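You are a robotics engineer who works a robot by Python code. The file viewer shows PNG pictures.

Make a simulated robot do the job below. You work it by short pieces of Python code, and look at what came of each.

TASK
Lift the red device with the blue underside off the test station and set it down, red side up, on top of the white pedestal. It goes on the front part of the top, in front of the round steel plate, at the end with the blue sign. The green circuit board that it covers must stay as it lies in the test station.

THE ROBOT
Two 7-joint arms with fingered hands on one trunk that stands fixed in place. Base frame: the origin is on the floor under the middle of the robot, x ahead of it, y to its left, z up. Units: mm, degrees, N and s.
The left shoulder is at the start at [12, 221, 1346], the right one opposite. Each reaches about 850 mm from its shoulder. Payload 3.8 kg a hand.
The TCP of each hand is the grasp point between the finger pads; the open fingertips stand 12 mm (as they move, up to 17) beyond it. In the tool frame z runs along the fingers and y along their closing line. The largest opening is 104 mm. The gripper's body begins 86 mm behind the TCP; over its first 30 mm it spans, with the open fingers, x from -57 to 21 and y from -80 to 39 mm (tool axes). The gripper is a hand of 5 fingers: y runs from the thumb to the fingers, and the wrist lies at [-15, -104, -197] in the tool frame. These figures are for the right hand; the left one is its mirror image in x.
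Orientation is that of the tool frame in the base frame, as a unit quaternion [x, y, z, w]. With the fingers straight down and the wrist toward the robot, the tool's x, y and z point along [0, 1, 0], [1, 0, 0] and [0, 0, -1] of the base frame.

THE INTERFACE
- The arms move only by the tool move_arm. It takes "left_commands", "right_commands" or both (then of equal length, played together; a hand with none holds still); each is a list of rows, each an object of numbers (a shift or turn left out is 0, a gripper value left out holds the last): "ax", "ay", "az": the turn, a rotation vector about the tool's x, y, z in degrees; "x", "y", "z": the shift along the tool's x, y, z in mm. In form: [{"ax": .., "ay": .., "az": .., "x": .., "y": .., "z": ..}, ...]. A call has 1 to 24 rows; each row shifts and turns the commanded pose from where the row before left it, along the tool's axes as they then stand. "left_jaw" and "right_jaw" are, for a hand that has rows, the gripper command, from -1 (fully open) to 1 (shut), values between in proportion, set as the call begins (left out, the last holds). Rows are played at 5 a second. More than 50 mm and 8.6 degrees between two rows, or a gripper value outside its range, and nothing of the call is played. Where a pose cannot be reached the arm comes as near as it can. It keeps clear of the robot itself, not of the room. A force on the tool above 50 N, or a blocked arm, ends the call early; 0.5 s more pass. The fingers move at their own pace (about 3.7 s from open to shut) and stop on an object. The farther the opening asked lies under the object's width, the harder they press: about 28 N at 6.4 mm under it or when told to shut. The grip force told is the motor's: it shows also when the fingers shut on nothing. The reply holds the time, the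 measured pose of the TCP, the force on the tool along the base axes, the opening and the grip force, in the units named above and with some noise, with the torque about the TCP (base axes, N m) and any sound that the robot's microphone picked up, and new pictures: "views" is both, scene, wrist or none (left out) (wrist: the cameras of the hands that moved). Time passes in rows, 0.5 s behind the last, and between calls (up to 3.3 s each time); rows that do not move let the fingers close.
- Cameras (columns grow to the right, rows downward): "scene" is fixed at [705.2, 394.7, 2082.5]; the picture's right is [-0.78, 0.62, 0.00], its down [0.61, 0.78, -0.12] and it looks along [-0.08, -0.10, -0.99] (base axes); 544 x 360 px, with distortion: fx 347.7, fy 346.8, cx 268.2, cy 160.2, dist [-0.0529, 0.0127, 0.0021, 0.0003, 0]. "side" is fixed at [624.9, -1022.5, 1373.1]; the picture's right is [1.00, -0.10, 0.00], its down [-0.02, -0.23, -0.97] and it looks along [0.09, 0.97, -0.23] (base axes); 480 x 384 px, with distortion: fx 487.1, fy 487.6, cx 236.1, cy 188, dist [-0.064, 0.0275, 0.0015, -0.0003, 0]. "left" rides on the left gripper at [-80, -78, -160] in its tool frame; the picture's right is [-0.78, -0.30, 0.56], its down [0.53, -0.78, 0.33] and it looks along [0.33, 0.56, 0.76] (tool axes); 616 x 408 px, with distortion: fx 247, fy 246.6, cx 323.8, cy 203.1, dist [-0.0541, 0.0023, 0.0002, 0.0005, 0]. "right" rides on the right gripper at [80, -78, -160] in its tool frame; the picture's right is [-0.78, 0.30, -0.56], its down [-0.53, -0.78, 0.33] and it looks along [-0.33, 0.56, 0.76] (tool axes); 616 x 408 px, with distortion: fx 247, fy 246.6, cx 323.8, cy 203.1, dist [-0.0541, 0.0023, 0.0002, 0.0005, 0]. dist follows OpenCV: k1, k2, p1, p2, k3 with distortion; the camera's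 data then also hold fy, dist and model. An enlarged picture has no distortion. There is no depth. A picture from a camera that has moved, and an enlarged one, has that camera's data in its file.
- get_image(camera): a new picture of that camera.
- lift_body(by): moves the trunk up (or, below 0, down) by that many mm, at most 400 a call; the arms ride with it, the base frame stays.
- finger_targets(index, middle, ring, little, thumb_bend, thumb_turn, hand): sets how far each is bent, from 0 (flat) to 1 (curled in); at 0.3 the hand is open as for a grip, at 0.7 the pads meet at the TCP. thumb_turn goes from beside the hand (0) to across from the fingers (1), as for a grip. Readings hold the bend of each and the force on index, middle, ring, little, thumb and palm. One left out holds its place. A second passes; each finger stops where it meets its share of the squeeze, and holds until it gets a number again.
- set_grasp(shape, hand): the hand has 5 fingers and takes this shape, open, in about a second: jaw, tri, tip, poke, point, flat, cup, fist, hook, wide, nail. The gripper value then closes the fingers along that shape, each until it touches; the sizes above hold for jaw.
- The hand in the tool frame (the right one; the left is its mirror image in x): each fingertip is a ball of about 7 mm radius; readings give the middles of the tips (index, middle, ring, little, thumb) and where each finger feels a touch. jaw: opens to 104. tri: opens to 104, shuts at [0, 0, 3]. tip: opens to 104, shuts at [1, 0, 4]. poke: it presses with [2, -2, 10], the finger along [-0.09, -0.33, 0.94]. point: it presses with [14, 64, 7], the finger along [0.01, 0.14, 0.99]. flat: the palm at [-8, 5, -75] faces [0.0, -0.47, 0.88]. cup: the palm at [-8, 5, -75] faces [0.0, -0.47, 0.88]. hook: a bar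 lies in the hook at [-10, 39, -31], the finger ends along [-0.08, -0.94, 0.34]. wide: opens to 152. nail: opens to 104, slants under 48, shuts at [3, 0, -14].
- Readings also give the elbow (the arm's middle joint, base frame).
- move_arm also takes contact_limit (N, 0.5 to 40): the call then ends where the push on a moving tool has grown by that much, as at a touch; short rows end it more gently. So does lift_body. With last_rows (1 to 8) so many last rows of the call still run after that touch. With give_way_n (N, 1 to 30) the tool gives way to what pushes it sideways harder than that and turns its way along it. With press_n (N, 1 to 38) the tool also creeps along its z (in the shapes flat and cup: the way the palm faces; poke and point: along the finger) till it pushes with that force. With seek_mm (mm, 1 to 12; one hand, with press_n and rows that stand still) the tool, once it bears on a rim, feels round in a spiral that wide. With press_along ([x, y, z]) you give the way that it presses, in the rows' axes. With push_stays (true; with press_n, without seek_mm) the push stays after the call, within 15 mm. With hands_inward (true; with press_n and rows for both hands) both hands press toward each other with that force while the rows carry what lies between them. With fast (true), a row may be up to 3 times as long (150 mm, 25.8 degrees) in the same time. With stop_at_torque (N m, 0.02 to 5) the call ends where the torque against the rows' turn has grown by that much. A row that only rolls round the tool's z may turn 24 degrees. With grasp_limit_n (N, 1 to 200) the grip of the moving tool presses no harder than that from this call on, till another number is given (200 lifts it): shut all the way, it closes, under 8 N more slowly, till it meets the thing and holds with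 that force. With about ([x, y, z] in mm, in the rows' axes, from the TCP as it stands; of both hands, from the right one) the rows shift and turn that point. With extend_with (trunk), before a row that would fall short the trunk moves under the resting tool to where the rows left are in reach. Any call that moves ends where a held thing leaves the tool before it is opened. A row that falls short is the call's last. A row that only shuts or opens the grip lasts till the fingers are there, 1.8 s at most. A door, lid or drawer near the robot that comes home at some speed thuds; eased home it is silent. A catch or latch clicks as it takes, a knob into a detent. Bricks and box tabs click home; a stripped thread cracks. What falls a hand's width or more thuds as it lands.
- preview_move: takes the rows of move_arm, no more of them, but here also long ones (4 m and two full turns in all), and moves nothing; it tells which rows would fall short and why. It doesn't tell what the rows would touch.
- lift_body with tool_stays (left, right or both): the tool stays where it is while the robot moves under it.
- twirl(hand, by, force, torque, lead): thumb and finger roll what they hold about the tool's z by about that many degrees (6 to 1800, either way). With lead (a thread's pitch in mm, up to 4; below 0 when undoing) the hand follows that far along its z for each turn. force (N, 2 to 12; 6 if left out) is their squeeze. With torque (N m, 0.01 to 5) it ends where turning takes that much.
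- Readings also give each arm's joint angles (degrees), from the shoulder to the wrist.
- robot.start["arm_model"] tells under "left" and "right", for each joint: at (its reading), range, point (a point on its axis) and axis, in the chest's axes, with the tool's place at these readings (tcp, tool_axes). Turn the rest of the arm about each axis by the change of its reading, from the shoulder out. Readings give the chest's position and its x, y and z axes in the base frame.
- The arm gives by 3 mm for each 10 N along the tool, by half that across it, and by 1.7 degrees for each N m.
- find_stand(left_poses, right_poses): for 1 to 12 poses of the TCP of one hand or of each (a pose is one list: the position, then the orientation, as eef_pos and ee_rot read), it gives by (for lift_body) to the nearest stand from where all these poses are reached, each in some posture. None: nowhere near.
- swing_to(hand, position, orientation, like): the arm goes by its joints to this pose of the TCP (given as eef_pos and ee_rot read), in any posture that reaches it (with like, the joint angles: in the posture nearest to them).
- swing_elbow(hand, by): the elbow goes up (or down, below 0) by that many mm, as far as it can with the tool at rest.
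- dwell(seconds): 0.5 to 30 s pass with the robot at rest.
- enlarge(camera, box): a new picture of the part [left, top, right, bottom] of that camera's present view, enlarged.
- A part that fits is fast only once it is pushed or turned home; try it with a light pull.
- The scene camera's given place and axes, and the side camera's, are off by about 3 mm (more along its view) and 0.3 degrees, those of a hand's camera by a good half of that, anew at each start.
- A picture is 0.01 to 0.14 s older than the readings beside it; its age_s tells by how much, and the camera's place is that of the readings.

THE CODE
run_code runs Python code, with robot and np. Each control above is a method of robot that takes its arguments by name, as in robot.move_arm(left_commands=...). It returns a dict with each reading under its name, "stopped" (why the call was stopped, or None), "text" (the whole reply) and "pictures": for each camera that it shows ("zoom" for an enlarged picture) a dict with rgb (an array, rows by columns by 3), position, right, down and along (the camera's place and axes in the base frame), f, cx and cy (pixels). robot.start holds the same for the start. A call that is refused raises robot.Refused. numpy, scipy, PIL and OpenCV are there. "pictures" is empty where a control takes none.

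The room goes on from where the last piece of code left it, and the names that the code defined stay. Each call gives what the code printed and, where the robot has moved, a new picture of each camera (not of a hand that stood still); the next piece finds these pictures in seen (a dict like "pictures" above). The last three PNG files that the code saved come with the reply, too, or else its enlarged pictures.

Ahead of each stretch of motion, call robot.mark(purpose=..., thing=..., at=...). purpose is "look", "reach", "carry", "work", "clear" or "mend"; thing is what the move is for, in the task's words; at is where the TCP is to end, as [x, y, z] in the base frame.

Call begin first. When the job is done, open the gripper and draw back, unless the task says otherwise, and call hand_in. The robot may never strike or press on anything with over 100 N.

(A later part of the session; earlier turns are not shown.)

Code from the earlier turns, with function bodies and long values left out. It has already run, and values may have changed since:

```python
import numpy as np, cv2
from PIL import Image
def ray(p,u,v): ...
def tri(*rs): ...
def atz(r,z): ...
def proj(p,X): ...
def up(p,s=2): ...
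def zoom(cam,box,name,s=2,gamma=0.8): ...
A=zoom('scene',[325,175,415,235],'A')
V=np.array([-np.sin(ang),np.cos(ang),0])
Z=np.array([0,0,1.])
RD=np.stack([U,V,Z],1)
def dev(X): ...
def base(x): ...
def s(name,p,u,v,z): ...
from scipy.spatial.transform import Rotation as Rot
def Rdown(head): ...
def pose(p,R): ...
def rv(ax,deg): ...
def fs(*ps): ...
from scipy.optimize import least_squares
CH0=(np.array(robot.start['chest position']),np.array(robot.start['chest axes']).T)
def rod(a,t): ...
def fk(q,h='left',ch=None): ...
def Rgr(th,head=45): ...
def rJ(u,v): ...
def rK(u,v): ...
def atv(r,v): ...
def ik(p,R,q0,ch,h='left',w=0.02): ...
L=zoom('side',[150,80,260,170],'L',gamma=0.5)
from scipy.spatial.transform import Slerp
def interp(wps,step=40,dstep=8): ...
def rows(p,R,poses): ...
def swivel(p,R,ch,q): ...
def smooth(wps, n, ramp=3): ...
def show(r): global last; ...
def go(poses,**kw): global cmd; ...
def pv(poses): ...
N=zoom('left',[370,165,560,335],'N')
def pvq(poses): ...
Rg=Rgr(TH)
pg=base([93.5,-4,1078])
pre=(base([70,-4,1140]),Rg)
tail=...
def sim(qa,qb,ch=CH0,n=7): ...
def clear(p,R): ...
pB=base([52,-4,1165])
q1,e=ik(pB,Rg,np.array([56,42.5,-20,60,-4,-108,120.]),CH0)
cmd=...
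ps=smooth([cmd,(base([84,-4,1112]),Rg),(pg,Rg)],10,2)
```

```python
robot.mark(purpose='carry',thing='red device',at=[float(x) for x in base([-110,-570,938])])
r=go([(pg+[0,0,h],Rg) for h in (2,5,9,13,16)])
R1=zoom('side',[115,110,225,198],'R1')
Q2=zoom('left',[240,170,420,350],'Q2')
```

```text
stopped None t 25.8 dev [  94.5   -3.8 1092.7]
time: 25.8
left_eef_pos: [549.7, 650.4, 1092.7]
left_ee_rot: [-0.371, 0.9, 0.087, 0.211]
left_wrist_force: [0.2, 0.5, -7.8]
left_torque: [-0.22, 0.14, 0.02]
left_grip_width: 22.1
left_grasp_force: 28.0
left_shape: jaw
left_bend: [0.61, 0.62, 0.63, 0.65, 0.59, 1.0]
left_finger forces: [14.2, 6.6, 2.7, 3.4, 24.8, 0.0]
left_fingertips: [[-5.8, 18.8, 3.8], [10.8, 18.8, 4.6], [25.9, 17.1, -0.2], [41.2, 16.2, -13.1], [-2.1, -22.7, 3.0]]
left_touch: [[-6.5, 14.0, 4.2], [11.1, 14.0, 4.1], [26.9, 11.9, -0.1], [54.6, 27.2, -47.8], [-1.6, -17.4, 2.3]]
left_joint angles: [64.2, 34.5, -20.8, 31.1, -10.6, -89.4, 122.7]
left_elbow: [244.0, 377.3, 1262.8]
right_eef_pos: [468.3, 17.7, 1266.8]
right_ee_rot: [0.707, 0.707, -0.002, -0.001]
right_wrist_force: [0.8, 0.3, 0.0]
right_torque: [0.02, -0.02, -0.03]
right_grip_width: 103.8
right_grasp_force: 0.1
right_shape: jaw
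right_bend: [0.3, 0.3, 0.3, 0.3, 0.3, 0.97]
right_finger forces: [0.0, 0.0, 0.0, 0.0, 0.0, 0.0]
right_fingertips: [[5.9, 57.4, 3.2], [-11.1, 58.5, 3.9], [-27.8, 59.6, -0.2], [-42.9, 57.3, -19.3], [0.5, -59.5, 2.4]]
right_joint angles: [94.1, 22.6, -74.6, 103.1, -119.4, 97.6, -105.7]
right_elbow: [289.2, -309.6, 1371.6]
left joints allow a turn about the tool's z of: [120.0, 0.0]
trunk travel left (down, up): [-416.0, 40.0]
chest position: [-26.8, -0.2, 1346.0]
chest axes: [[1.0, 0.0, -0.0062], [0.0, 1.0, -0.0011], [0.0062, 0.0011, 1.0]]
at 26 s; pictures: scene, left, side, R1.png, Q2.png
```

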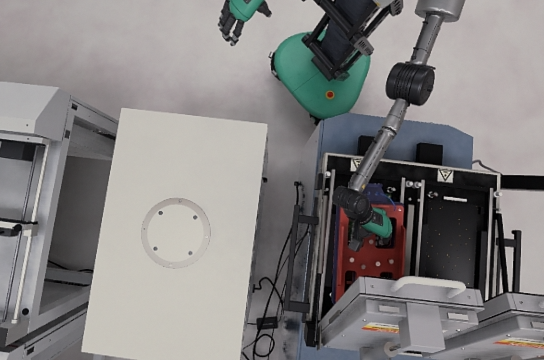

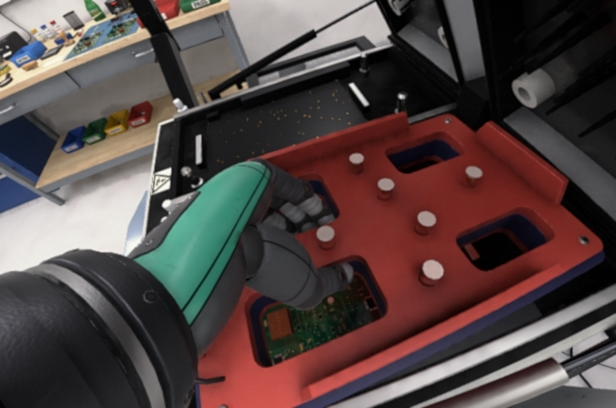

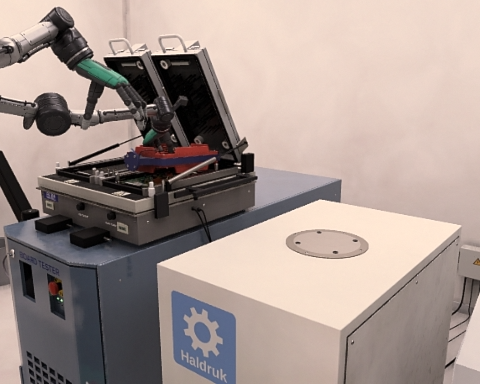

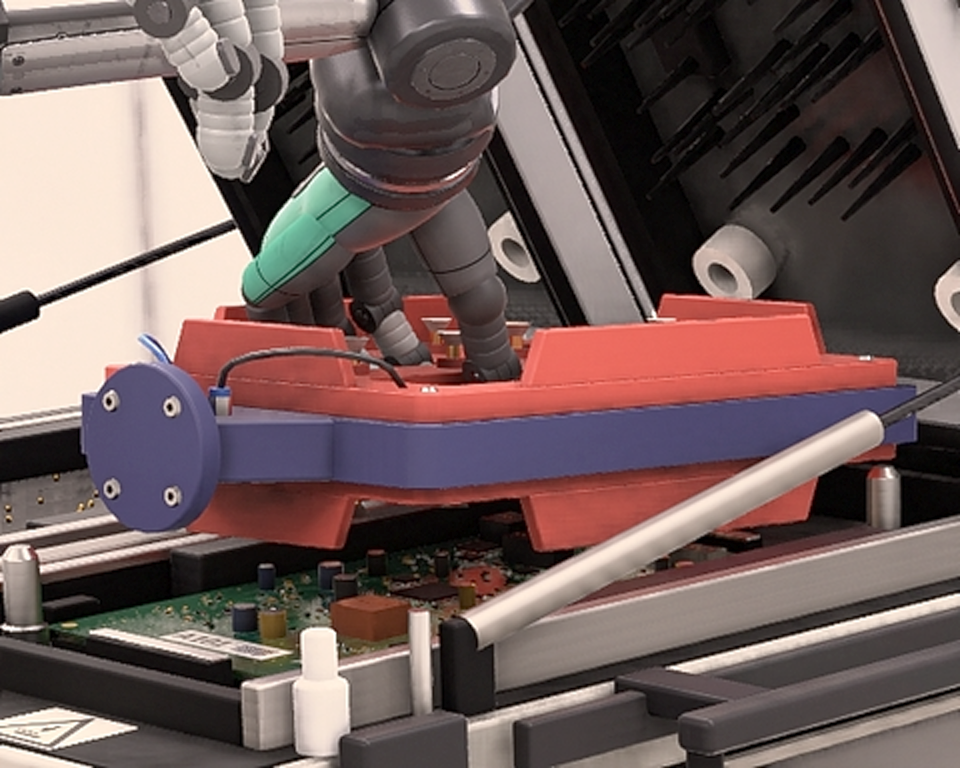

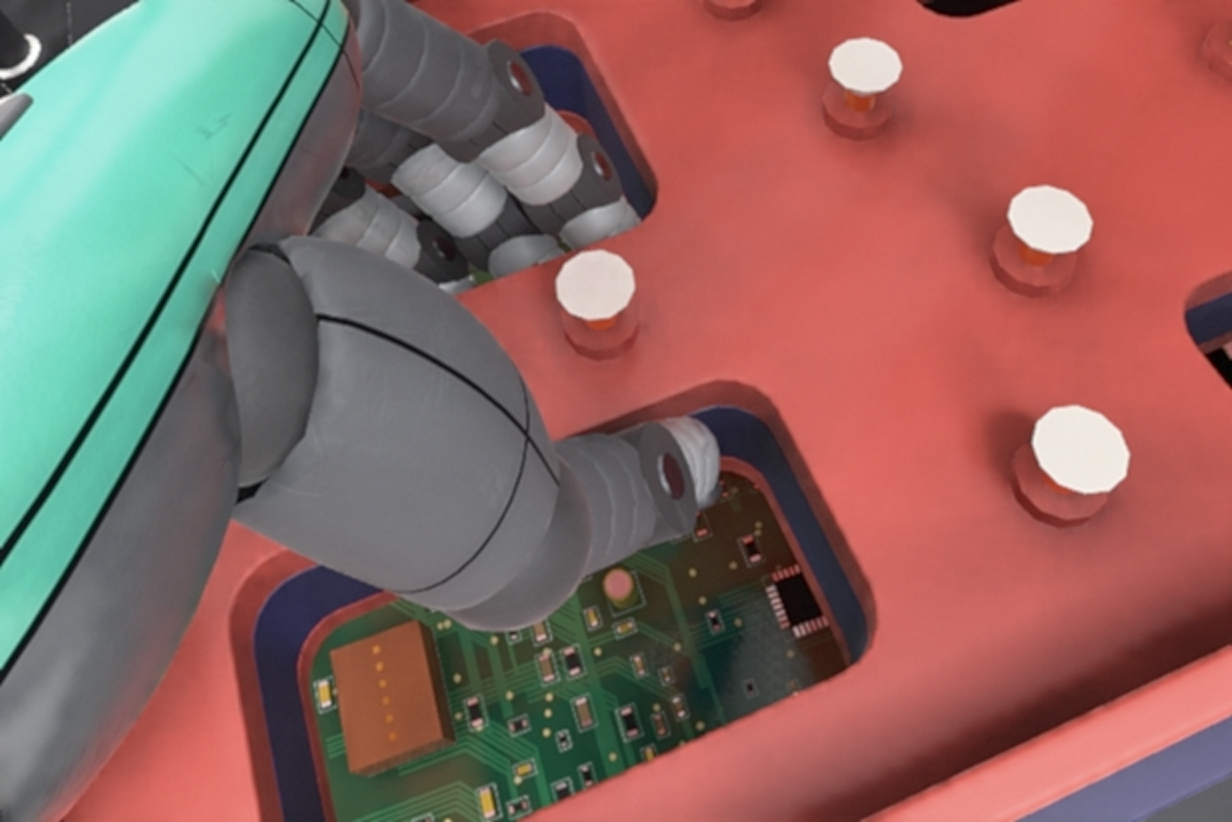

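```python
FP=np.array([[90.8,-4.6,1106],[142.5,-55,1106],[160.3,-22.5,1106],[150.5,17.2,1106],[142.4,54.2,1106],[0,0,1106],[260,-77.5,1092.5],[260,77.6,1092.5]])
FP[5]=dev(atz(ray(N,574,348),1106))
G0=np.array([93.5,-4,1078]);FL=FP-G0
def blobs(p,uv,rad=13):
    im=p['rgb'].astype(int);m=((im[...,2]>100)&(im[...,1]>95)).astype(np.uint8)
    n,lab,stt,cen=cv2.connectedComponentsWithStats(m);out=[]
    for x in uv:
        d=np.linalg.norm(cen[1:]-x,axis=1);k=d.argmin();out.append(cen[1+k] if d[k]<rad else [np.nan]*2)
    return np.array(out)
def devpose(guess,save=None):
    p=robot.enlarge(camera='left',box=[300,90,616,300])['pictures']['zoom']
    t0,R0=guess;uv=blobs(p,proj(p,t0+FL@R0.T),30);ok=~np.isnan(uv[:,0])
    f=lambda x:(proj(p,t0+x[:3]+FL[ok]@(Rot.from_rotvec(x[3:]).as_matrix()@R0).T)-uv[ok]).ravel()
    r=least_squares(f,np.zeros(6),loss='soft_l1');t=t0+r.x[:3];R=Rot.from_rotvec(r.x[3:]).as_matrix()@R0
    im=p['rgb'].copy()
    for x in uv[ok]:cv2.circle(im,(int(x[0]),int(x[1])),2,(0,255,0),-1)
    if save:Image.fromarray(im).save(save)
    print('n',ok.sum(),'res',np.abs(r.fun).max().round(1),'grasp pt dev',dev(t),'yaw,pitch,roll',Rot.from_matrix(R).as_euler('ZYX',degrees=True))
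    return t,R
KP={'footRn':[51,-87,1031],'footRf':[209,-87,1031],'footLn':[51,87,1031],'footLf':[209,87,1031],'footFr':[269,-40,1031],'footFl':[269,40,1031],'footNr':[-9,-40,1031],'footNl':[-9,40,1031],'topF':[271,0,1113],'flange':[-66,0,1038],'cornFr':[265,-75,1050]}
def kps(t,R):
    for k,v in KP.items():print(' ',k,dev(t+R@(np.array(v)-G0)))
def meas():return np.array(last['left_eef_pos']),Rot.from_quat(last['left_ee_rot']).as_matrix()
dp=devpose((pg+[0,0,15],rv(V,5)@rv(Z,1.5)@RD),'pnp.png');kps(*dp)
pm,Rm=meas();rel=((dp[0]-pm)@Rm,Rm.T@dp[1])
```

```text
n 8 res 28.5 grasp pt dev [  93.4   -3.8 1092.2] yaw,pitch,roll [48.4  5.2 -2.8]
  footRn [  52.3  -91.6 1053.3]
  footRf [ 209.4  -82.3 1039.1]
  footLn [  41.3   81.9 1044.9]
  footLf [ 198.4   91.2 1030.6]
  footFr [ 266.1  -31.9 1031.3]
  footFl [ 261.    47.9 1027.5]
  footNr [ -10.3  -48.3 1056.5]
  footNl [ -15.4   31.5 1052.6]
  topF [ 272.7   12.5 1110.8]
  flange [ -68.9  -11.4 1066.6]
  cornFr [ 266.   -66.  1052.3]
at 26 s; pictures: pnp.png
```

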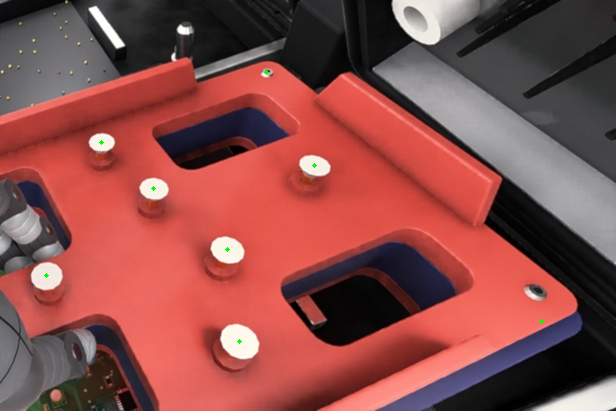

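```python
for a in [(1050,460),(993,420),(932,352),(850,265),(1070,353),(1100,425)]:
    c=sorted([(tri(ray(N,*a),ray(L,*b))[1][0],b) for b in [(537,468),(503,455),(468,462),(425,462),(345,447),(543,438),(420,428)]])[:2]
    print(a,[(e,b,dev(tri(ray(N,*a),ray(L,*b))[0])) for e,b in c])
FL=np.delete(FP,6,0)-G0
dp=devpose(dp);kps(*dp)
rel=((dp[0]-pm)@Rm,Rm.T@dp[1])
Rl=RD@dp[1].T@Rg   # commanded tool orientation that levels the device
def Rh(h):return rv(Z,h-45)@Rl
pv([(base([85,-4,1105]),Rl),(base([60,-4,1118]),Rl),(base([-10,-4,1150]),Rl),(base([-40,-250,1155]),Rh(5)),(np.array([730,150,1150.]),Rh(-45))])
```

```text
(1050, 460) [(0.3, (543, 438), array([ 253.5,  -68.6, 1168.1])), (4.4, (537, 468), array([ 258.4,  -65.4, 1156.7]))]
(993, 420) [(0.1, (537, 468), array([ 261.7,  -57.2, 1153.6])), (3.9, (543, 438), array([ 256.5,  -60.8, 1165.4]))]
(932, 352) [(0.3, (503, 455), array([ 258.1,  -41.3, 1158.4])), (5.2, (537, 468), array([ 270.2,  -43. , 1149.5]))]
(850, 265) [(0.2, (468, 462), array([ 262. ,  -16.9, 1153. ])), (7.0, (420, 428), array([ 240.6,  -18.2, 1172.2]))]
(1070, 353) [(1.5, (543, 438), array([ 274.3,  -51.2, 1165.5])), (5.7, (537, 468), array([ 280. ,  -47.3, 1153.8]))]
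(1100, 425) [(3.7, (543, 438), array([ 262.8,  -64.1, 1168.6])), (7.9, (537, 468), array([ 267.9,  -60.9, 1157.2]))]
n 7 res 0.6 grasp pt dev [  93.9   -3.2 1091. ] yaw,pitch,roll [48.7  5.2 -2.2]
  footRn [  53.2  -90.8 1051.2]
  footRf [ 210.2  -80.6 1036.9]
  footLn [  41.4   82.7 1044.6]
  footLf [ 198.4   92.9 1030.3]
  footFr [ 266.7  -29.9 1029.7]
  footFl [ 261.2   49.9 1026.7]
  footNr [  -9.6  -47.8 1054.8]
  footNl [ -15.    32.  1051.8]
  topF [ 273.1   13.7 1109.6]
  flange [ -68.4  -11.2 1065.4]
  cornFr [ 266.7  -64.2 1050.3]
every row is in reach
left fingertips at the last pose, as now bent (base frame): [[749.0, 157.0, 1151.0], [739.0, 168.0, 1142.0], [728.0, 179.0, 1136.0], [714.0, 193.0, 1139.0], [716.0, 133.0, 1148.0]]
at 26 s; pictures: scene, side, 510_zoom.png
```

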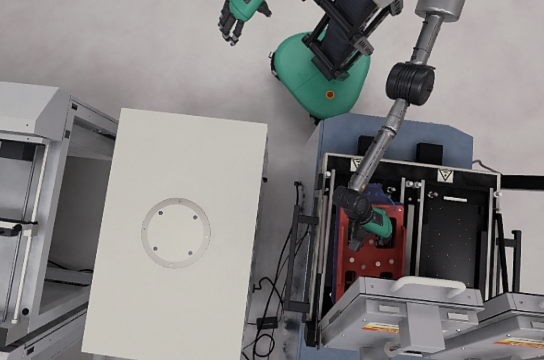

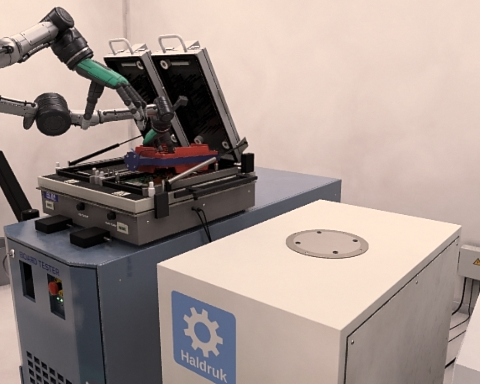

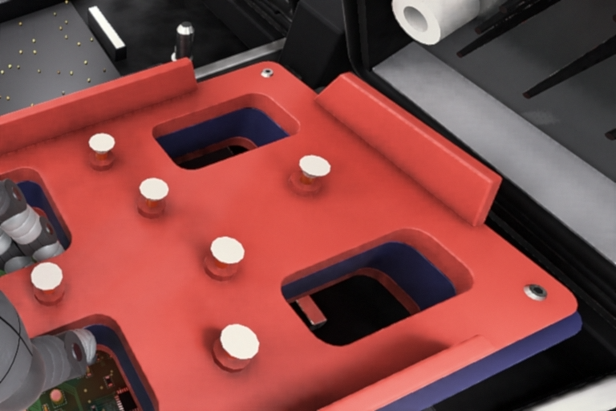

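```python
s2=Slerp([0,1],Rot.from_matrix([Rg,Rl]))
ps=[(base([u,-4,z]),s2(f).as_matrix()) for u,z,f in [(93.5,1095.5,.12),(93,1097,.35),(92,1099,.6),(88,1101,.85),(82,1102.5,1),(75,1104,1),(70,1105,1)]]
r=go(ps)
pm,Rm=meas();dp=devpose((pm+Rm@rel[0],Rm@rel[1]),'pnp.png');kps(*dp)
rel=((dp[0]-pm)@Rm,Rm.T@dp[1]);print(rel[0])
R1=zoom('side',[105,110,225,198],'R1')
```

```text
stopped None t 28.4 dev [  69.9   -4.4 1105.6]
time: 28.4
left_eef_pos: [532.7, 632.6, 1105.6]
left_ee_rot: [-0.331, 0.902, 0.114, 0.251]
left_wrist_force: [-0.5, 0.3, -8.8]
left_torque: [-0.17, 0.21, -0.01]
left_grip_width: 21.3
left_grasp_force: 28.5
left_shape: jaw
left_bend: [0.61, 0.61, 0.63, 0.65, 0.59, 1.0]
left_finger forces: [14.8, 7.4, 2.6, 4.2, 27.5, 0.0]
left_fingertips: [[-7.5, 19.2, 4.3], [10.8, 18.8, 4.6], [27.7, 18.0, 0.3], [41.9, 16.3, -11.9], [-1.8, -22.2, 3.2]]
left_touch: [[-6.7, 15.0, 4.0], [11.0, 13.3, 4.1], [26.9, 13.4, -0.1], [56.1, 27.2, -47.3], [-0.7, -16.4, 2.6]]
left_joint angles: [47.5, 40.7, -17.8, 58.8, -8.5, -97.3, 124.1]
left_elbow: [196.7, 403.6, 1214.5]
right_eef_pos: [468.4, 17.8, 1266.7]
right_ee_rot: [0.707, 0.707, -0.002, -0.001]
right_wrist_force: [0.0, -0.8, -0.3]
right_torque: [0.02, 0.02, -0.01]
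right_grip_width: 103.8
right_grasp_force: 0.0
right_shape: jaw
right_bend: [0.3, 0.3, 0.3, 0.3, 0.3, 0.97]
right_finger forces: [0.0, 0.0, 0.0, 0.1, 0.0, 0.1]
right_fingertips: [[5.9, 57.4, 3.2], [-11.1, 58.5, 3.9], [-27.8, 59.6, -0.2], [-42.9, 57.3, -19.3], [0.5, -59.5, 2.4]]
right_joint angles: [94.1, 22.6, -74.6, 103.1, -119.4, 97.6, -105.7]
right_elbow: [289.2, -309.6, 1371.6]
left joints allow a turn about the tool's z of: [120.0, -40.0]
trunk travel left (down, up): [-416.0, 40.0]
chest position: [-26.8, -0.1, 1346.0]
chest axes: [[1.0, 0.0, -0.0063], [0.0, 1.0, -0.0011], [0.0063, 0.0011, 1.0]]
n 7 res 0.7 grasp pt dev [  70.5   -3.7 1103.4] yaw,pitch,roll [44.8 -0.7  0.1]
  footRn [  28.3  -86.4 1055.7]
  footRf [ 186.3  -87.1 1057.7]
  footLn [  29.    87.6 1056. ]
  footLf [ 187.    86.9 1058.1]
  footFr [ 246.5  -40.3 1058.6]
  footFl [ 246.8   39.7 1058.8]
  footNr [ -31.5  -39.2 1055. ]
  footNl [ -31.2   40.8 1055.2]
  topF [ 247.6   -0.5 1140.7]
  flange [ -88.4    1.1 1061.4]
  cornFr [ 242.1  -75.3 1077.5]
[0.7 0.6 2.2]
at 28 s; pictures: scene, left, side, pnp.png, R1.png
```

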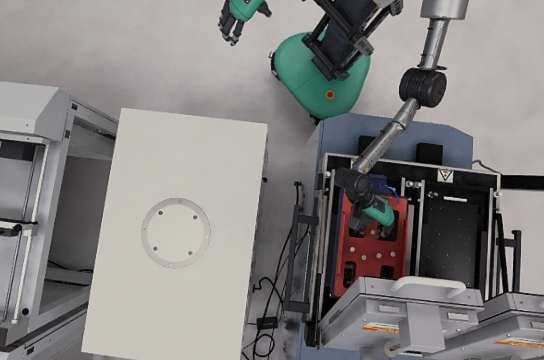

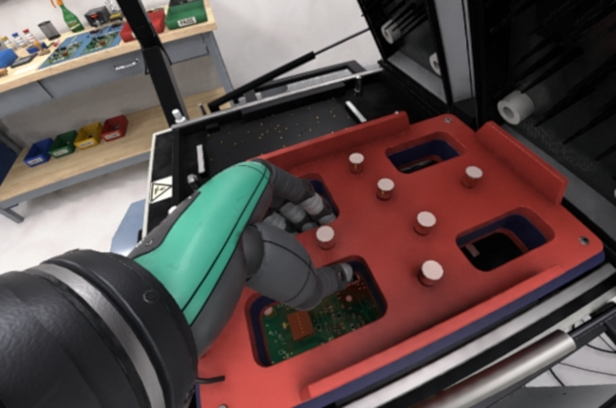

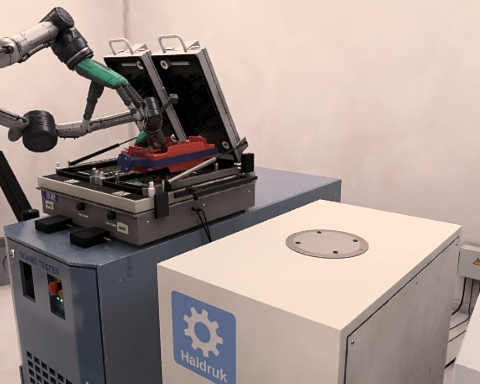

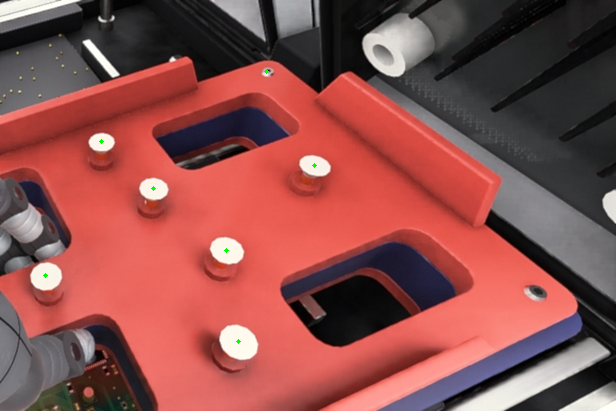

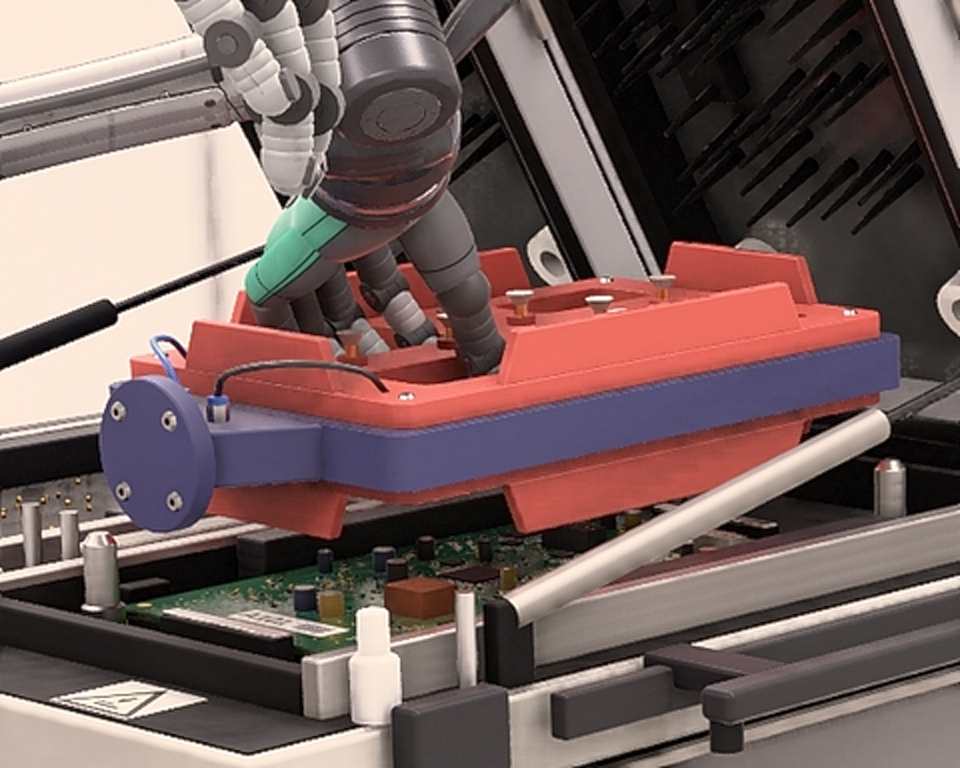

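```python
from scipy.interpolate import PchipInterpolator
W=np.array([[70,-4,1105,45],[30,-8,1135,45],[-10,-40,1162,41],[-45,-170,1175,17],[-80,-340,1175,-17],[-110,-500,1175,-45]],float)
sW=np.r_[0,np.cumsum(np.linalg.norm(np.diff(W[:,:3],axis=0),axis=1))];sp=PchipInterpolator(sW,W)
n=24;w=np.minimum(1,np.minimum(np.arange(1,n+1)/8,np.arange(n,0,-1)/5));tt=np.cumsum(w)/w.sum()*sW[-1]
ps=[(base(x[:3]),Rh(x[3])) for x in sp(tt)]
box=np.array([[u,v,z] for u in np.linspace(-70,278,15) for v in (-95,-45,0,45,95) for z in (1029,1113)])-G0
for x in sp(tt)[:14]:
    d=x[:3]+box@rv(Z,x[3]-45).T;inl=d[:,1]>-125
    lid=((260-(d[inl,2]-1153)*.53-d[inl,0])*.88).min() if inl.any() else None
    m=(abs(d[:,1]+127)<30)&(d[:,0]>-100);stz=(d[m,2]-np.maximum(1050,1044+0.215*d[m,0])).min() if m.any() else None
    print(x,lid and round(lid),stz and round(stz))
if pv(ps):
    r=go(ps)
    pm,Rm=meas();dp=devpose((pm+Rm@rel[0],Rm@rel[1]),'pnp.png');kps(*dp)
```

```text
[  66.7   -4.  1107.6   45. ] 13 None
[  60.2   -4.3 1112.6   45. ] 16 None
[  50.6   -5.  1119.9   45. ] 21 None
[  38.3   -6.6 1129.    45. ] 28 -12
[  23.4  -10.  1139.7   44.9] 35 2
[   5.2  -22.1 1152.7   43.4] 43 19
[ -10.6  -41.1 1162.3   40.8] 49 33
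[ -21.4  -66.3 1167.2   36.8] 52 41
[ -29.6  -96.6 1171.1   31.2] 52 46
[ -36.5 -129.4 1173.7   24.9] 53 44
[ -43.1 -161.8 1174.9   18.6] 115 46
[ -50.1 -192.4 1175.    12.6] 192 66
[ -56.7 -223.  1175.     6.5] 225 76
[ -63.  -253.7 1175.     0.2] 252 76
every row is in reach
left fingertips at the last pose, as now bent (base frame): [[776.0, 162.0, 1176.0], [765.0, 173.0, 1166.0], [755.0, 185.0, 1161.0], [741.0, 198.0, 1163.0], [741.0, 139.0, 1172.0]]
stopped None t 33.6 dev [-110.3 -500.5 1175.3]
time: 33.6
left_eef_pos: [756.1, 154.4, 1175.3]
left_ee_rot: [0.401, 0.875, -0.089, 0.256]
left_wrist_force: [0.0, -0.1, -8.8]
left_torque: [0.17, 0.17, 0.0]
left_grip_width: 21.0
left_grasp_force: 27.7
left_shape: jaw
left_bend: [0.61, 0.61, 0.62, 0.64, 0.59, 1.0]
left_finger forces: [14.0, 7.5, 2.7, 3.9, 26.2, 0.0]
left_fingertips: [[-4.5, 19.5, 4.4], [10.8, 18.8, 4.6], [27.4, 18.1, -0.4], [43.4, 16.7, -11.8], [0.2, -22.9, 2.7]]
left_touch: [[-4.3, 14.5, 3.8], [11.1, 14.1, 4.5], [26.1, 12.9, -0.2], [56.1, 26.4, -48.3], [1.0, -17.9, 2.8]]
left_joint angles: [66.2, 9.3, -32.1, 50.8, 12.3, -64.2, 71.9]
left_elbow: [285.5, 250.6, 1251.2]
right_eef_pos: [470.2, 16.4, 1265.8]
right_ee_rot: [0.707, 0.707, -0.002, -0.002]
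right_wrist_force: [0.3, 0.9, 0.3]
right_torque: [-0.03, -0.01, 0.0]
right_grip_width: 103.8
right_grasp_force: 0.1
right_shape: jaw
right_bend: [0.3, 0.3, 0.3, 0.3, 0.3, 0.97]
right_finger forces: [0.0, 0.0, 0.0, 0.0, 0.0, 0.0]
right_fingertips: [[5.9, 57.4, 3.2], [-11.1, 58.5, 3.9], [-27.8, 59.6, -0.2], [-42.9, 57.3, -19.3], [0.5, -59.5, 2.4]]
right_joint angles: [94.2, 22.6, -74.6, 103.1, -119.4, 97.6, -105.7]
right_elbow: [289.2, -309.6, 1371.6]
left joints allow a turn about the tool's z of: [80.0, -30.0]
trunk travel left (down, up): [-416.0, 40.0]
chest position: [-26.3, 0.4, 1345.5]
chest axes: [[1.0, 0.0, -0.0068], [0.0, 1.0, -0.0001], [0.0068, 0.0001, 1.0]]
n 2 res 0.0 grasp pt dev [-112.9 -504.  1173.8] yaw,pitch,roll [-42.8   8.2  12. ]
  footRn [-186.1 -455.7 1117.2]
  footRf [-180.2 -612.  1094.8]
  footLn [ -15.9 -454.4 1153.1]
  footLf [ -10.  -610.7 1130.7]
  footFr [-132.  -671.  1095.9]
  footFl [ -53.7 -670.4 1112.5]
  footNr [-142.4 -396.  1135.4]
  footNl [ -64.1 -395.4 1151.9]
  topF [-109.4 -684.7 1183.3]
  flange [-106.8 -340.4 1158.6]
  cornFr [-170.2 -670.1 1107.7]
at 34 s; pictures: scene, left, side, pnp.png
```

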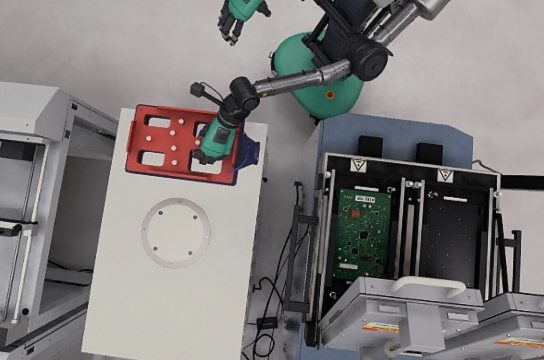

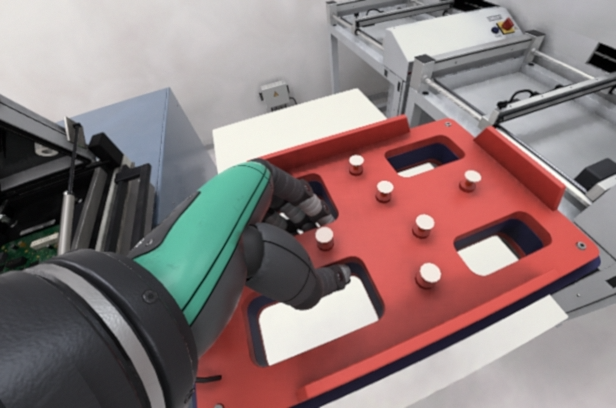

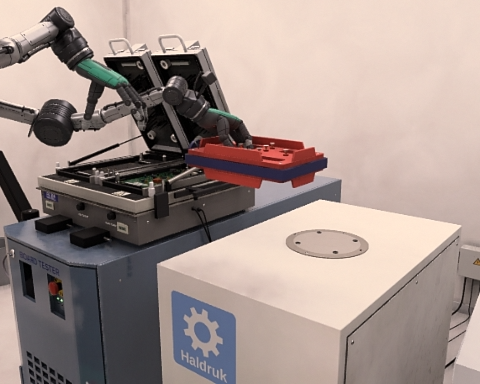

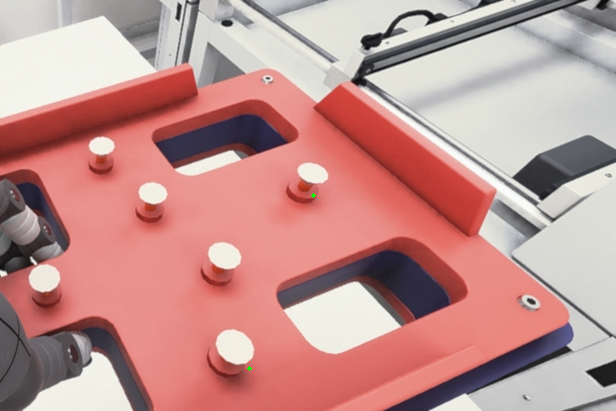

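```python
def blobs(p,uv,rad=13):
    im=p['rgb'].astype(float);m=((im[...,1]>0.74*im[...,0])&(im[...,1]>95)).astype(np.uint8)
    n,lab,stt,cen=cv2.connectedComponentsWithStats(m);cen=cen[1:][(stt[1:,4]>15)&(stt[1:,4]<2000)];out=[]
    for x in uv:
        d=np.linalg.norm(cen-x,axis=1);k=d.argmin();out.append(cen[k] if d[k]<rad else [np.nan]*2)
    return np.array(out)
FL=FP-G0
pm,Rm=meas();dp=devpose((pm+Rm@rel[0],Rm@rel[1]),'pnp.png');kps(*dp)
rel=((dp[0]-pm)@Rm,Rm.T@dp[1]);print(rel[0])
for v in (-520,-540,-560,-580):print(v,fs((base([-110,v,939]),Rh(-45))))
PB=zoom('scene',[325,175,415,235],'PB')
print('pcb r',dev(atz(ray(A,206,191),1013)),'pcb l',dev(atz(ray(A,771,258),1013)))
```

```text
n 8 res 0.5 grasp pt dev [-109.7 -500.7 1172.8] yaw,pitch,roll [-45.5   0.7   0.5]
  footRn [-192.  -456.9 1125.6]
  footRf [-193.4 -614.8 1123.6]
  footLn [ -18.  -458.4 1127. ]
  footLf [ -19.4 -616.4 1125. ]
  footFr [-146.9 -675.2 1123.2]
  footFl [ -66.9 -675.9 1123.9]
  footNr [-144.5 -397.3 1126.8]
  footNl [ -64.5 -398.  1127.4]
  topF [-107.6 -678.6 1205.5]
  flange [-104.  -340.7 1134.9]
  cornFr [-182.  -671.2 1142. ]
[1.2 0.4 2.3]
-520 by: -400.0
-540 by: -400.0
-560 by: -400.0
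-580 by: -400.0
pcb r [ -41.   -74.2 1013. ] pcb l [ -40.9   73.1 1013. ]
at 34 s; pictures: scene, side, pnp.png, PB.png
```

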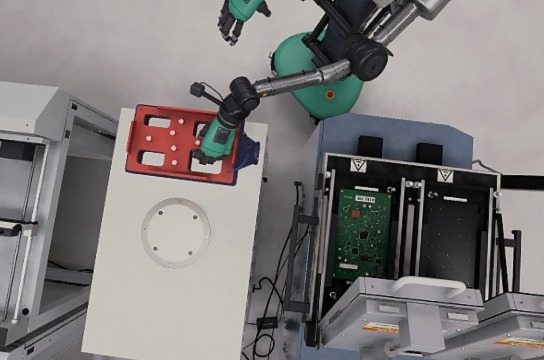

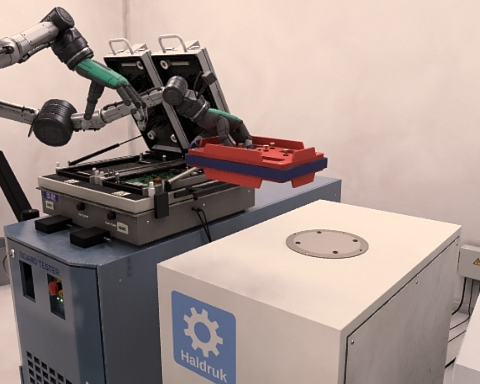

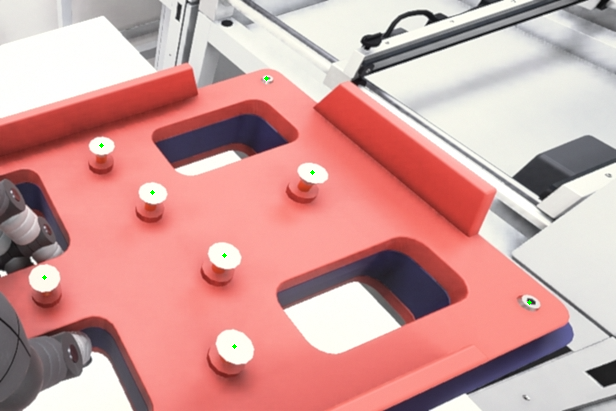

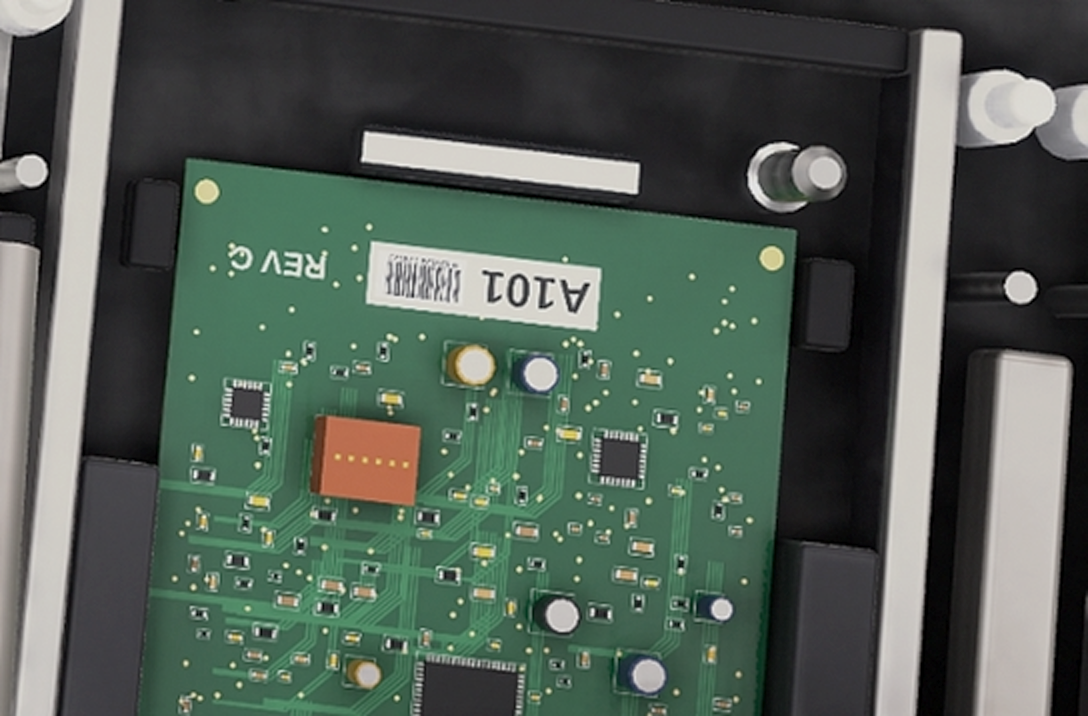

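```python
r=robot.lift_body(by=-200);show(r)
pm,Rm=meas();dp=devpose((pm+Rm@rel[0],Rm@rel[1]),'pnp.png');kps(*dp)
rel=((dp[0]-pm)@Rm,Rm.T@dp[1])
cmd=(cmd[0]+[0,0,-200],cmd[1]);print(cmd[0],pm,np.degrees(Rot.from_matrix(Rm@cmd[1].T).as_rotvec()))
for v in (-540,-560,-580,-590):print(v,pvq([(base([-112,v,955]),cmd[1]),(base([-112,v,932]),cmd[1])]))
```

```text
stopped None t 36.8 dev [-110.1 -500.1  977.3]
time: 36.8
left_eef_pos: [756.0, 154.8, 977.3]
left_ee_rot: [0.401, 0.874, -0.095, 0.259]
left_wrist_force: [-0.5, -0.6, -8.1]
left_torque: [0.18, 0.18, 0.01]
left_grip_width: 21.2
left_grasp_force: 28.2
left_shape: jaw
left_bend: [0.61, 0.61, 0.62, 0.65, 0.59, 1.0]
left_finger forces: [14.0, 7.7, 2.7, 5.6, 25.1, 0.0]
left_fingertips: [[-4.5, 19.5, 4.4], [10.8, 18.8, 4.6], [28.1, 18.5, 0.1], [43.0, 16.3, -12.6], [0.2, -22.9, 2.7]]
left_touch: [[-4.7, 15.5, 3.1], [10.6, 13.7, 4.3], [27.9, 13.5, -0.1], [55.4, 27.2, -47.2], [0.7, -17.5, 3.2]]
left_joint angles: [62.0, 2.2, -12.1, 69.6, -2.8, -74.6, 61.9]
left_elbow: [305.4, 224.8, 991.5]
right_eef_pos: [469.3, 16.3, 1068.1]
right_ee_rot: [0.707, 0.707, -0.002, -0.002]
right_wrist_force: [1.2, -0.5, 0.1]
right_torque: [0.0, 0.04, 0.0]
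right_grip_width: 103.8
right_grasp_force: 0.1
right_shape: jaw
right_bend: [0.3, 0.3, 0.3, 0.3, 0.3, 0.97]
right_finger forces: [0.0, 0.0, 0.1, 0.0, 0.0, 0.0]
right_fingertips: [[5.9, 57.4, 3.2], [-11.1, 58.5, 3.9], [-27.8, 59.6, -0.2], [-42.9, 57.3, -19.3], [0.5, -59.5, 2.4]]
right_joint angles: [108.7, 24.8, -78.0, 110.5, -112.8, 98.3, -98.5]
right_elbow: [325.8, -319.9, 1193.0]
trunk travel left (down, up): [-216.0, 240.0]
chest position: [14.3, 0.8, 1143.0]
chest axes: [[0.9884, 0.0, -0.1518], [0.0, 1.0, -0.0002], [0.1518, 0.0002, 0.9884]]
n 8 res 0.5 grasp pt dev [-110.3 -499.8  976.5] yaw,pitch,roll [-45.1   0.5  -0.7]
  footRn [-193.8 -456.8  930.9]
  footRf [-194.  -614.8  929.5]
  footLn [ -19.8 -457.1  928.8]
  footLf [ -20.  -615.1  927.5]
  footFr [-147.1 -674.8  928.5]
  footFl [ -67.1 -675.   927.5]
  footNr [-146.7 -396.9  930.8]
  footNl [ -66.7 -397.   929.9]
  topF [-106.2 -677.6 1010. ]
  flange [-106.5 -340.   937.8]
  cornFr [-181.9 -670.9  947.9]
[756.  154.9 975. ] [756.  154.8 977.3] [-0.   0.2  0.1]
-540 True
-560 True
-580 True
-590 True
at 37 s; pictures: scene, right, left, side, pnp.png
```

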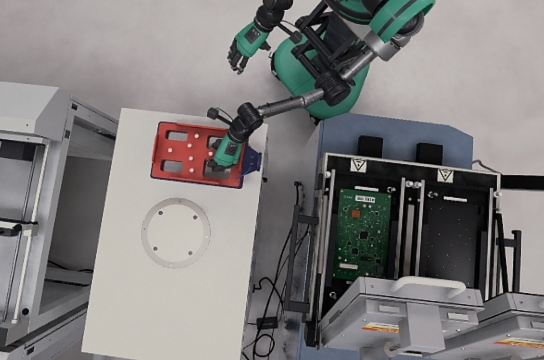

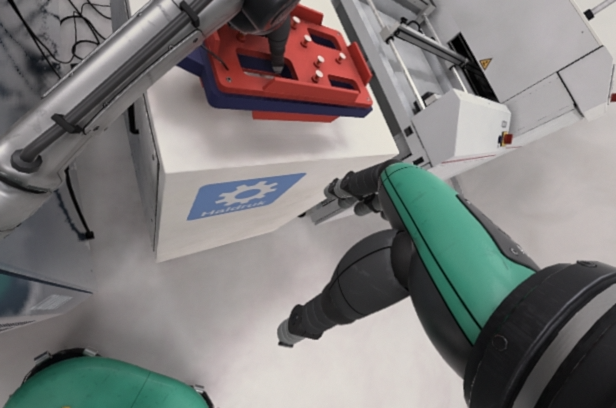

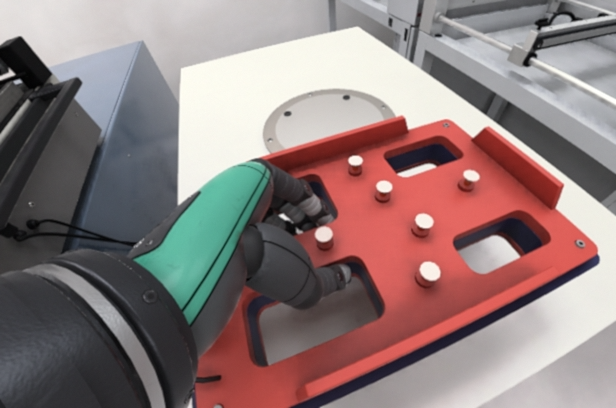

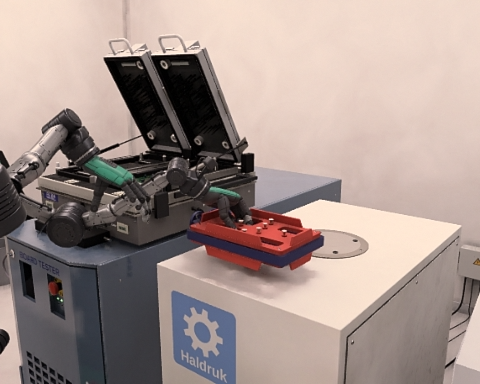

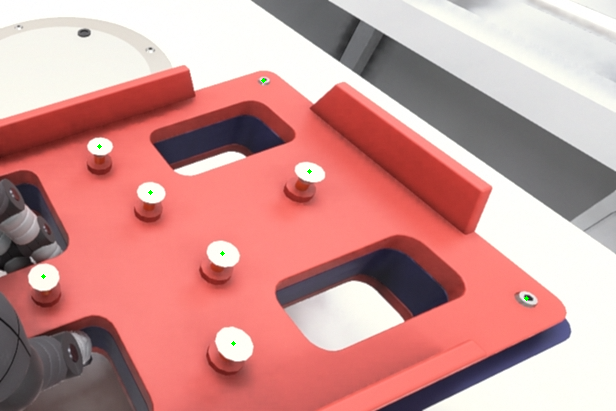

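```python
cmd=(np.r_[cmd[0][:2],977.],cmd[1])
Rp=rv(Z,-45)@dp[1].T@cmd[1]
robot.mark(purpose='carry',thing='red device',at=[float(x) for x in base([-112,-572,938])])
r=go(smooth([cmd,(base([-112,-572,952]),Rp)],8,3))
if r['stopped'] is None:
    r=go([(base([-112,-572,z]),Rp) for z in (948,945,943,941,939,937,935,933,931,929)],contact_limit=7)
pm,Rm=meas();dp=devpose((pm+Rm@rel[0],Rm@rel[1]));kps(*dp)
S1=zoom('side',[150,180,370,340],'S1',gamma=1.1)
S2=zoom('scene',[95,95,285,275],'S2',gamma=1.1)
```

```text
stopped stopped in row 6 (left hand): the held thing left the tool; the commanded pose is now the measured one t 39.0 dev [-110.7 -558.2  970.6]
time: 39.0
left_eef_pos: [796.6, 113.3, 970.6]
left_ee_rot: [0.405, 0.869, -0.085, 0.27]
left_wrist_force: [-0.7, 0.7, 2.2]
left_torque: [0.06, 0.02, 0.0]
left_grip_width: 6.9
left_grasp_force: 3.2
left_shape: jaw
left_bend: [0.7, 0.71, 0.66, 0.68, 0.67, 1.0]
left_finger forces: [0.0, 2.9, 0.1, 0.1, 0.0, 0.1]
left_fingertips: [[-6.6, 7.5, 4.3], [10.7, 3.9, 1.6], [27.1, 13.2, -0.6], [42.0, 12.6, -13.2], [0.1, -4.2, -0.8]]
left_touch: [-, [13.9, 1.4, 7.5], -, -, -]
left_joint angles: [72.5, 2.2, -25.2, 50.7, 2.1, -64.0, 71.9]
left_elbow: [327.6, 219.0, 1032.2]
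right_eef_pos: [468.1, 16.2, 1065.8]
right_ee_rot: [0.707, 0.707, -0.001, 0.0]
right_wrist_force: [-0.5, 0.4, -0.5]
right_torque: [0.0, 0.0, 0.0]
right_grip_width: 103.8
right_grasp_force: 0.0
right_shape: jaw
right_bend: [0.3, 0.3, 0.3, 0.3, 0.3, 0.97]
right_finger forces: [0.1, 0.0, 0.0, 0.0, 0.0, 0.1]
right_fingertips: [[5.9, 57.4, 3.2], [-11.1, 58.5, 3.9], [-27.8, 59.6, -0.2], [-42.9, 57.3, -19.3], [0.5, -59.5, 2.4]]
right_joint angles: [108.8, 24.7, -78.1, 110.6, -113.0, 98.4, -98.4]
right_elbow: [325.2, -317.9, 1189.3]
left joints allow a turn about the tool's z of: [80.0, -20.0]
trunk travel left (down, up): [-216.0, 240.0]
chest position: [14.3, -0.7, 1144.1]
chest axes: [[0.9883, -0.0007, -0.1522], [0.0007, 1.0, 0.0004], [0.1522, -0.0005, 0.9883]]
stopped in row 6 (left hand): the held thing left the tool; the commanded pose is now the measured one
n 2 res 0.0 grasp pt dev [-111.8 -565.3  972.7] yaw,pitch,roll [-38.6  -4.5   9.7]
  footRn [-189.5 -536.1  909.3]
  footRf [-171.9 -692.6  921.6]
  footLn [ -19.2 -514.7  938.4]
  footLf [  -1.7 -671.3  950.7]
  footFr [-119.3 -746.3  934.1]
  footFl [ -41.  -736.5  947.5]
  footNr [-150.1 -470.9  912.5]
  footNl [ -71.9 -461.1  925.9]
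  topF [ -94.3 -738.7 1021.6]
  flange [-118.6 -409.1  921.6]
  cornFr [-157.3 -745.5  946.6]
at 39 s; pictures: scene, left, side, S1.png, S2.png
```

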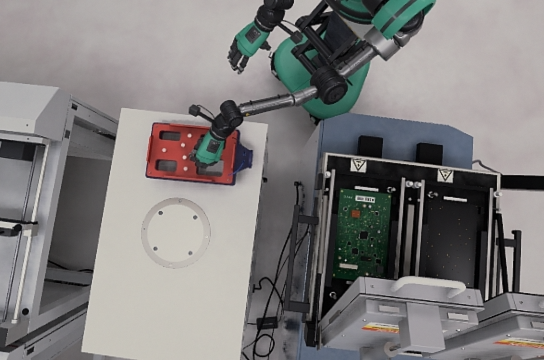

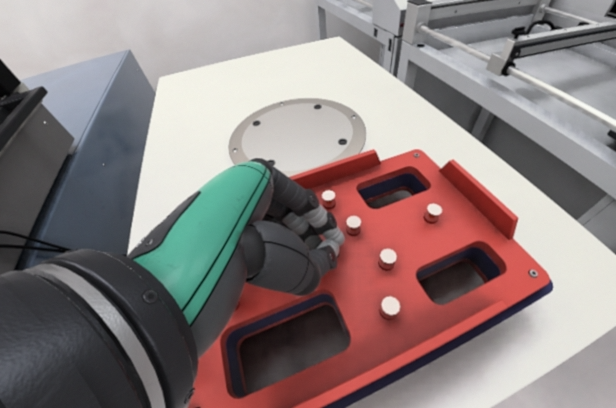

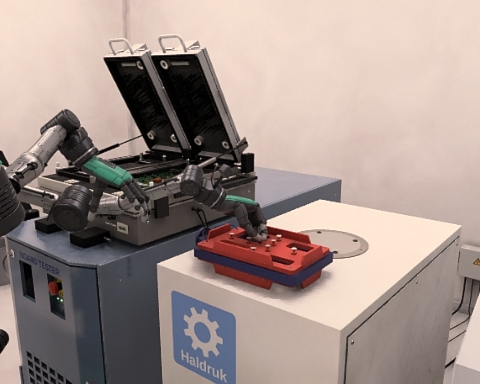

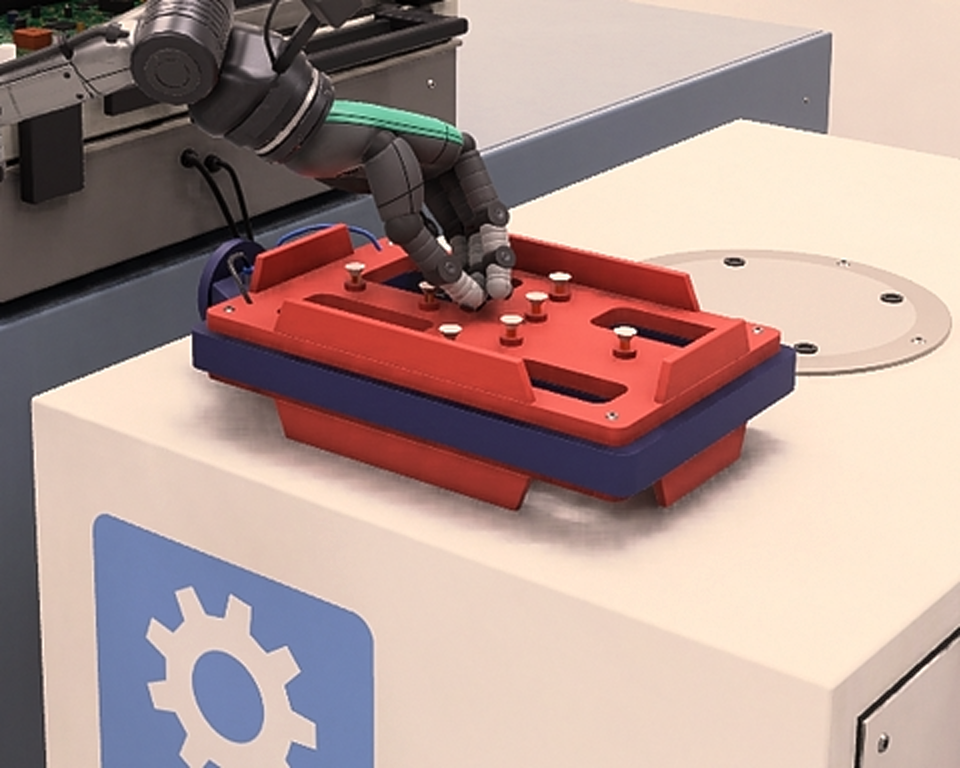

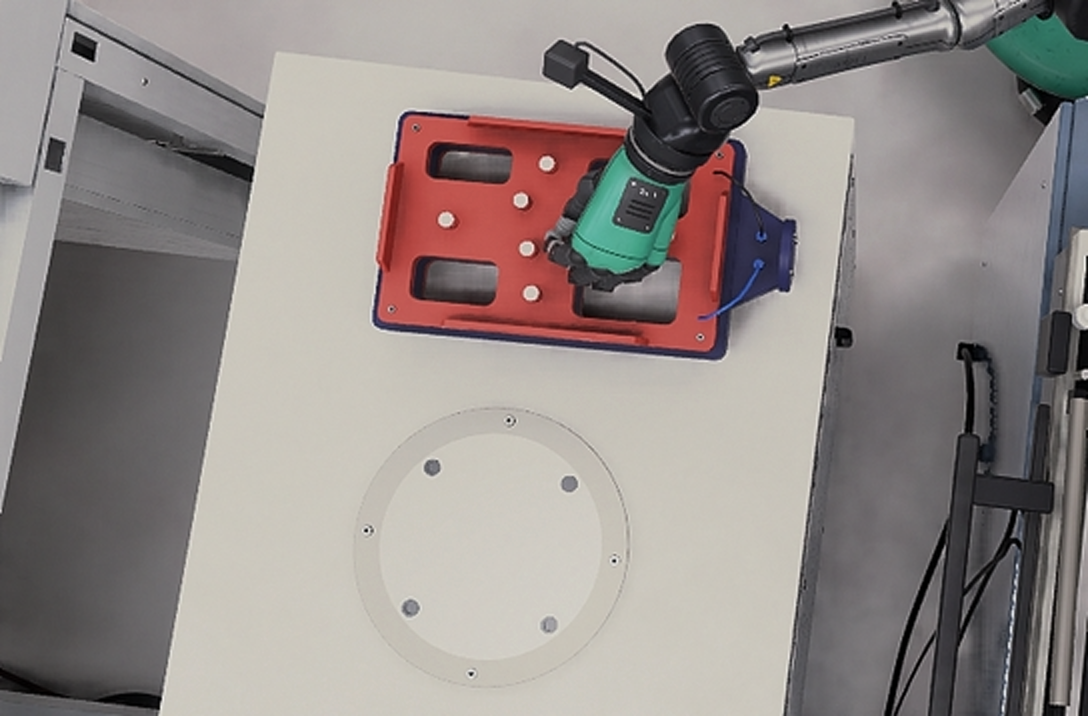

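```python
sc={}
for n,a,b in [('nr',(229,310),(719,155)),('fr',(612,415),(416,128)),('fl',(757,329),(391,309)),('cupF',(624,331),(446,219)),('cup6',(560,277),(531,293))]:
    X,e=tri(ray(S1,*a),ray(S2,*b));sc[n]=X;print(n,dev(X),e)
zt=sc['fr'][2]
for n,u,v in [('blue front far',404,113),('blue front near',740,141),('blue back near',720,360),('blue back far',376,328),('flange',795,255)]:s(n,S2,u,v,zt-13)
for n,u,v in [('ped nl',853,118),('ped nr',275,52),('plate front',510,407)]:s(n,S2,u,v,893)
print('tips',dev(pm+np.array(last['left_fingertips'])@Rm.T))
S3=zoom('side',[222,212,292,268],'S3',gamma=1)
```

```text
nr [-193.1 -436.5  953.2] [0.1, 0.1]
fr [-185.4 -695.2  953.9] [0.9, 0.9]
fl [ -30.9 -691.4  955. ] [0.8, 0.8]
cupF [-109.8 -653.3  967.5] [0.6, 0.6]
cup6 [ -56.9 -574.4  967.3] [0.7, 0.7]
blue front far [-200.1 -711.3  940.9]
blue front near [-209.5 -421.9  940.9]
blue back near [ -21.9 -414.7  940.9]
blue back far [ -14.7 -705.5  940.9]
flange [-117.4 -363.1  940.9]
ped nl [-251.9 -329.6  893. ]
ped nr [-251.3 -852.9  893. ]
plate front [  38.1 -595.9  893. ]
tips [[-103.7 -566.5  971.1]
 [-105.8 -550.3  963.8]
 [ -95.  -536.   957.4]
 [ -94.5 -516.7  960. ]
 [-114.9 -557.4  970.9]]
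at 39 s; pictures: S3.png
```

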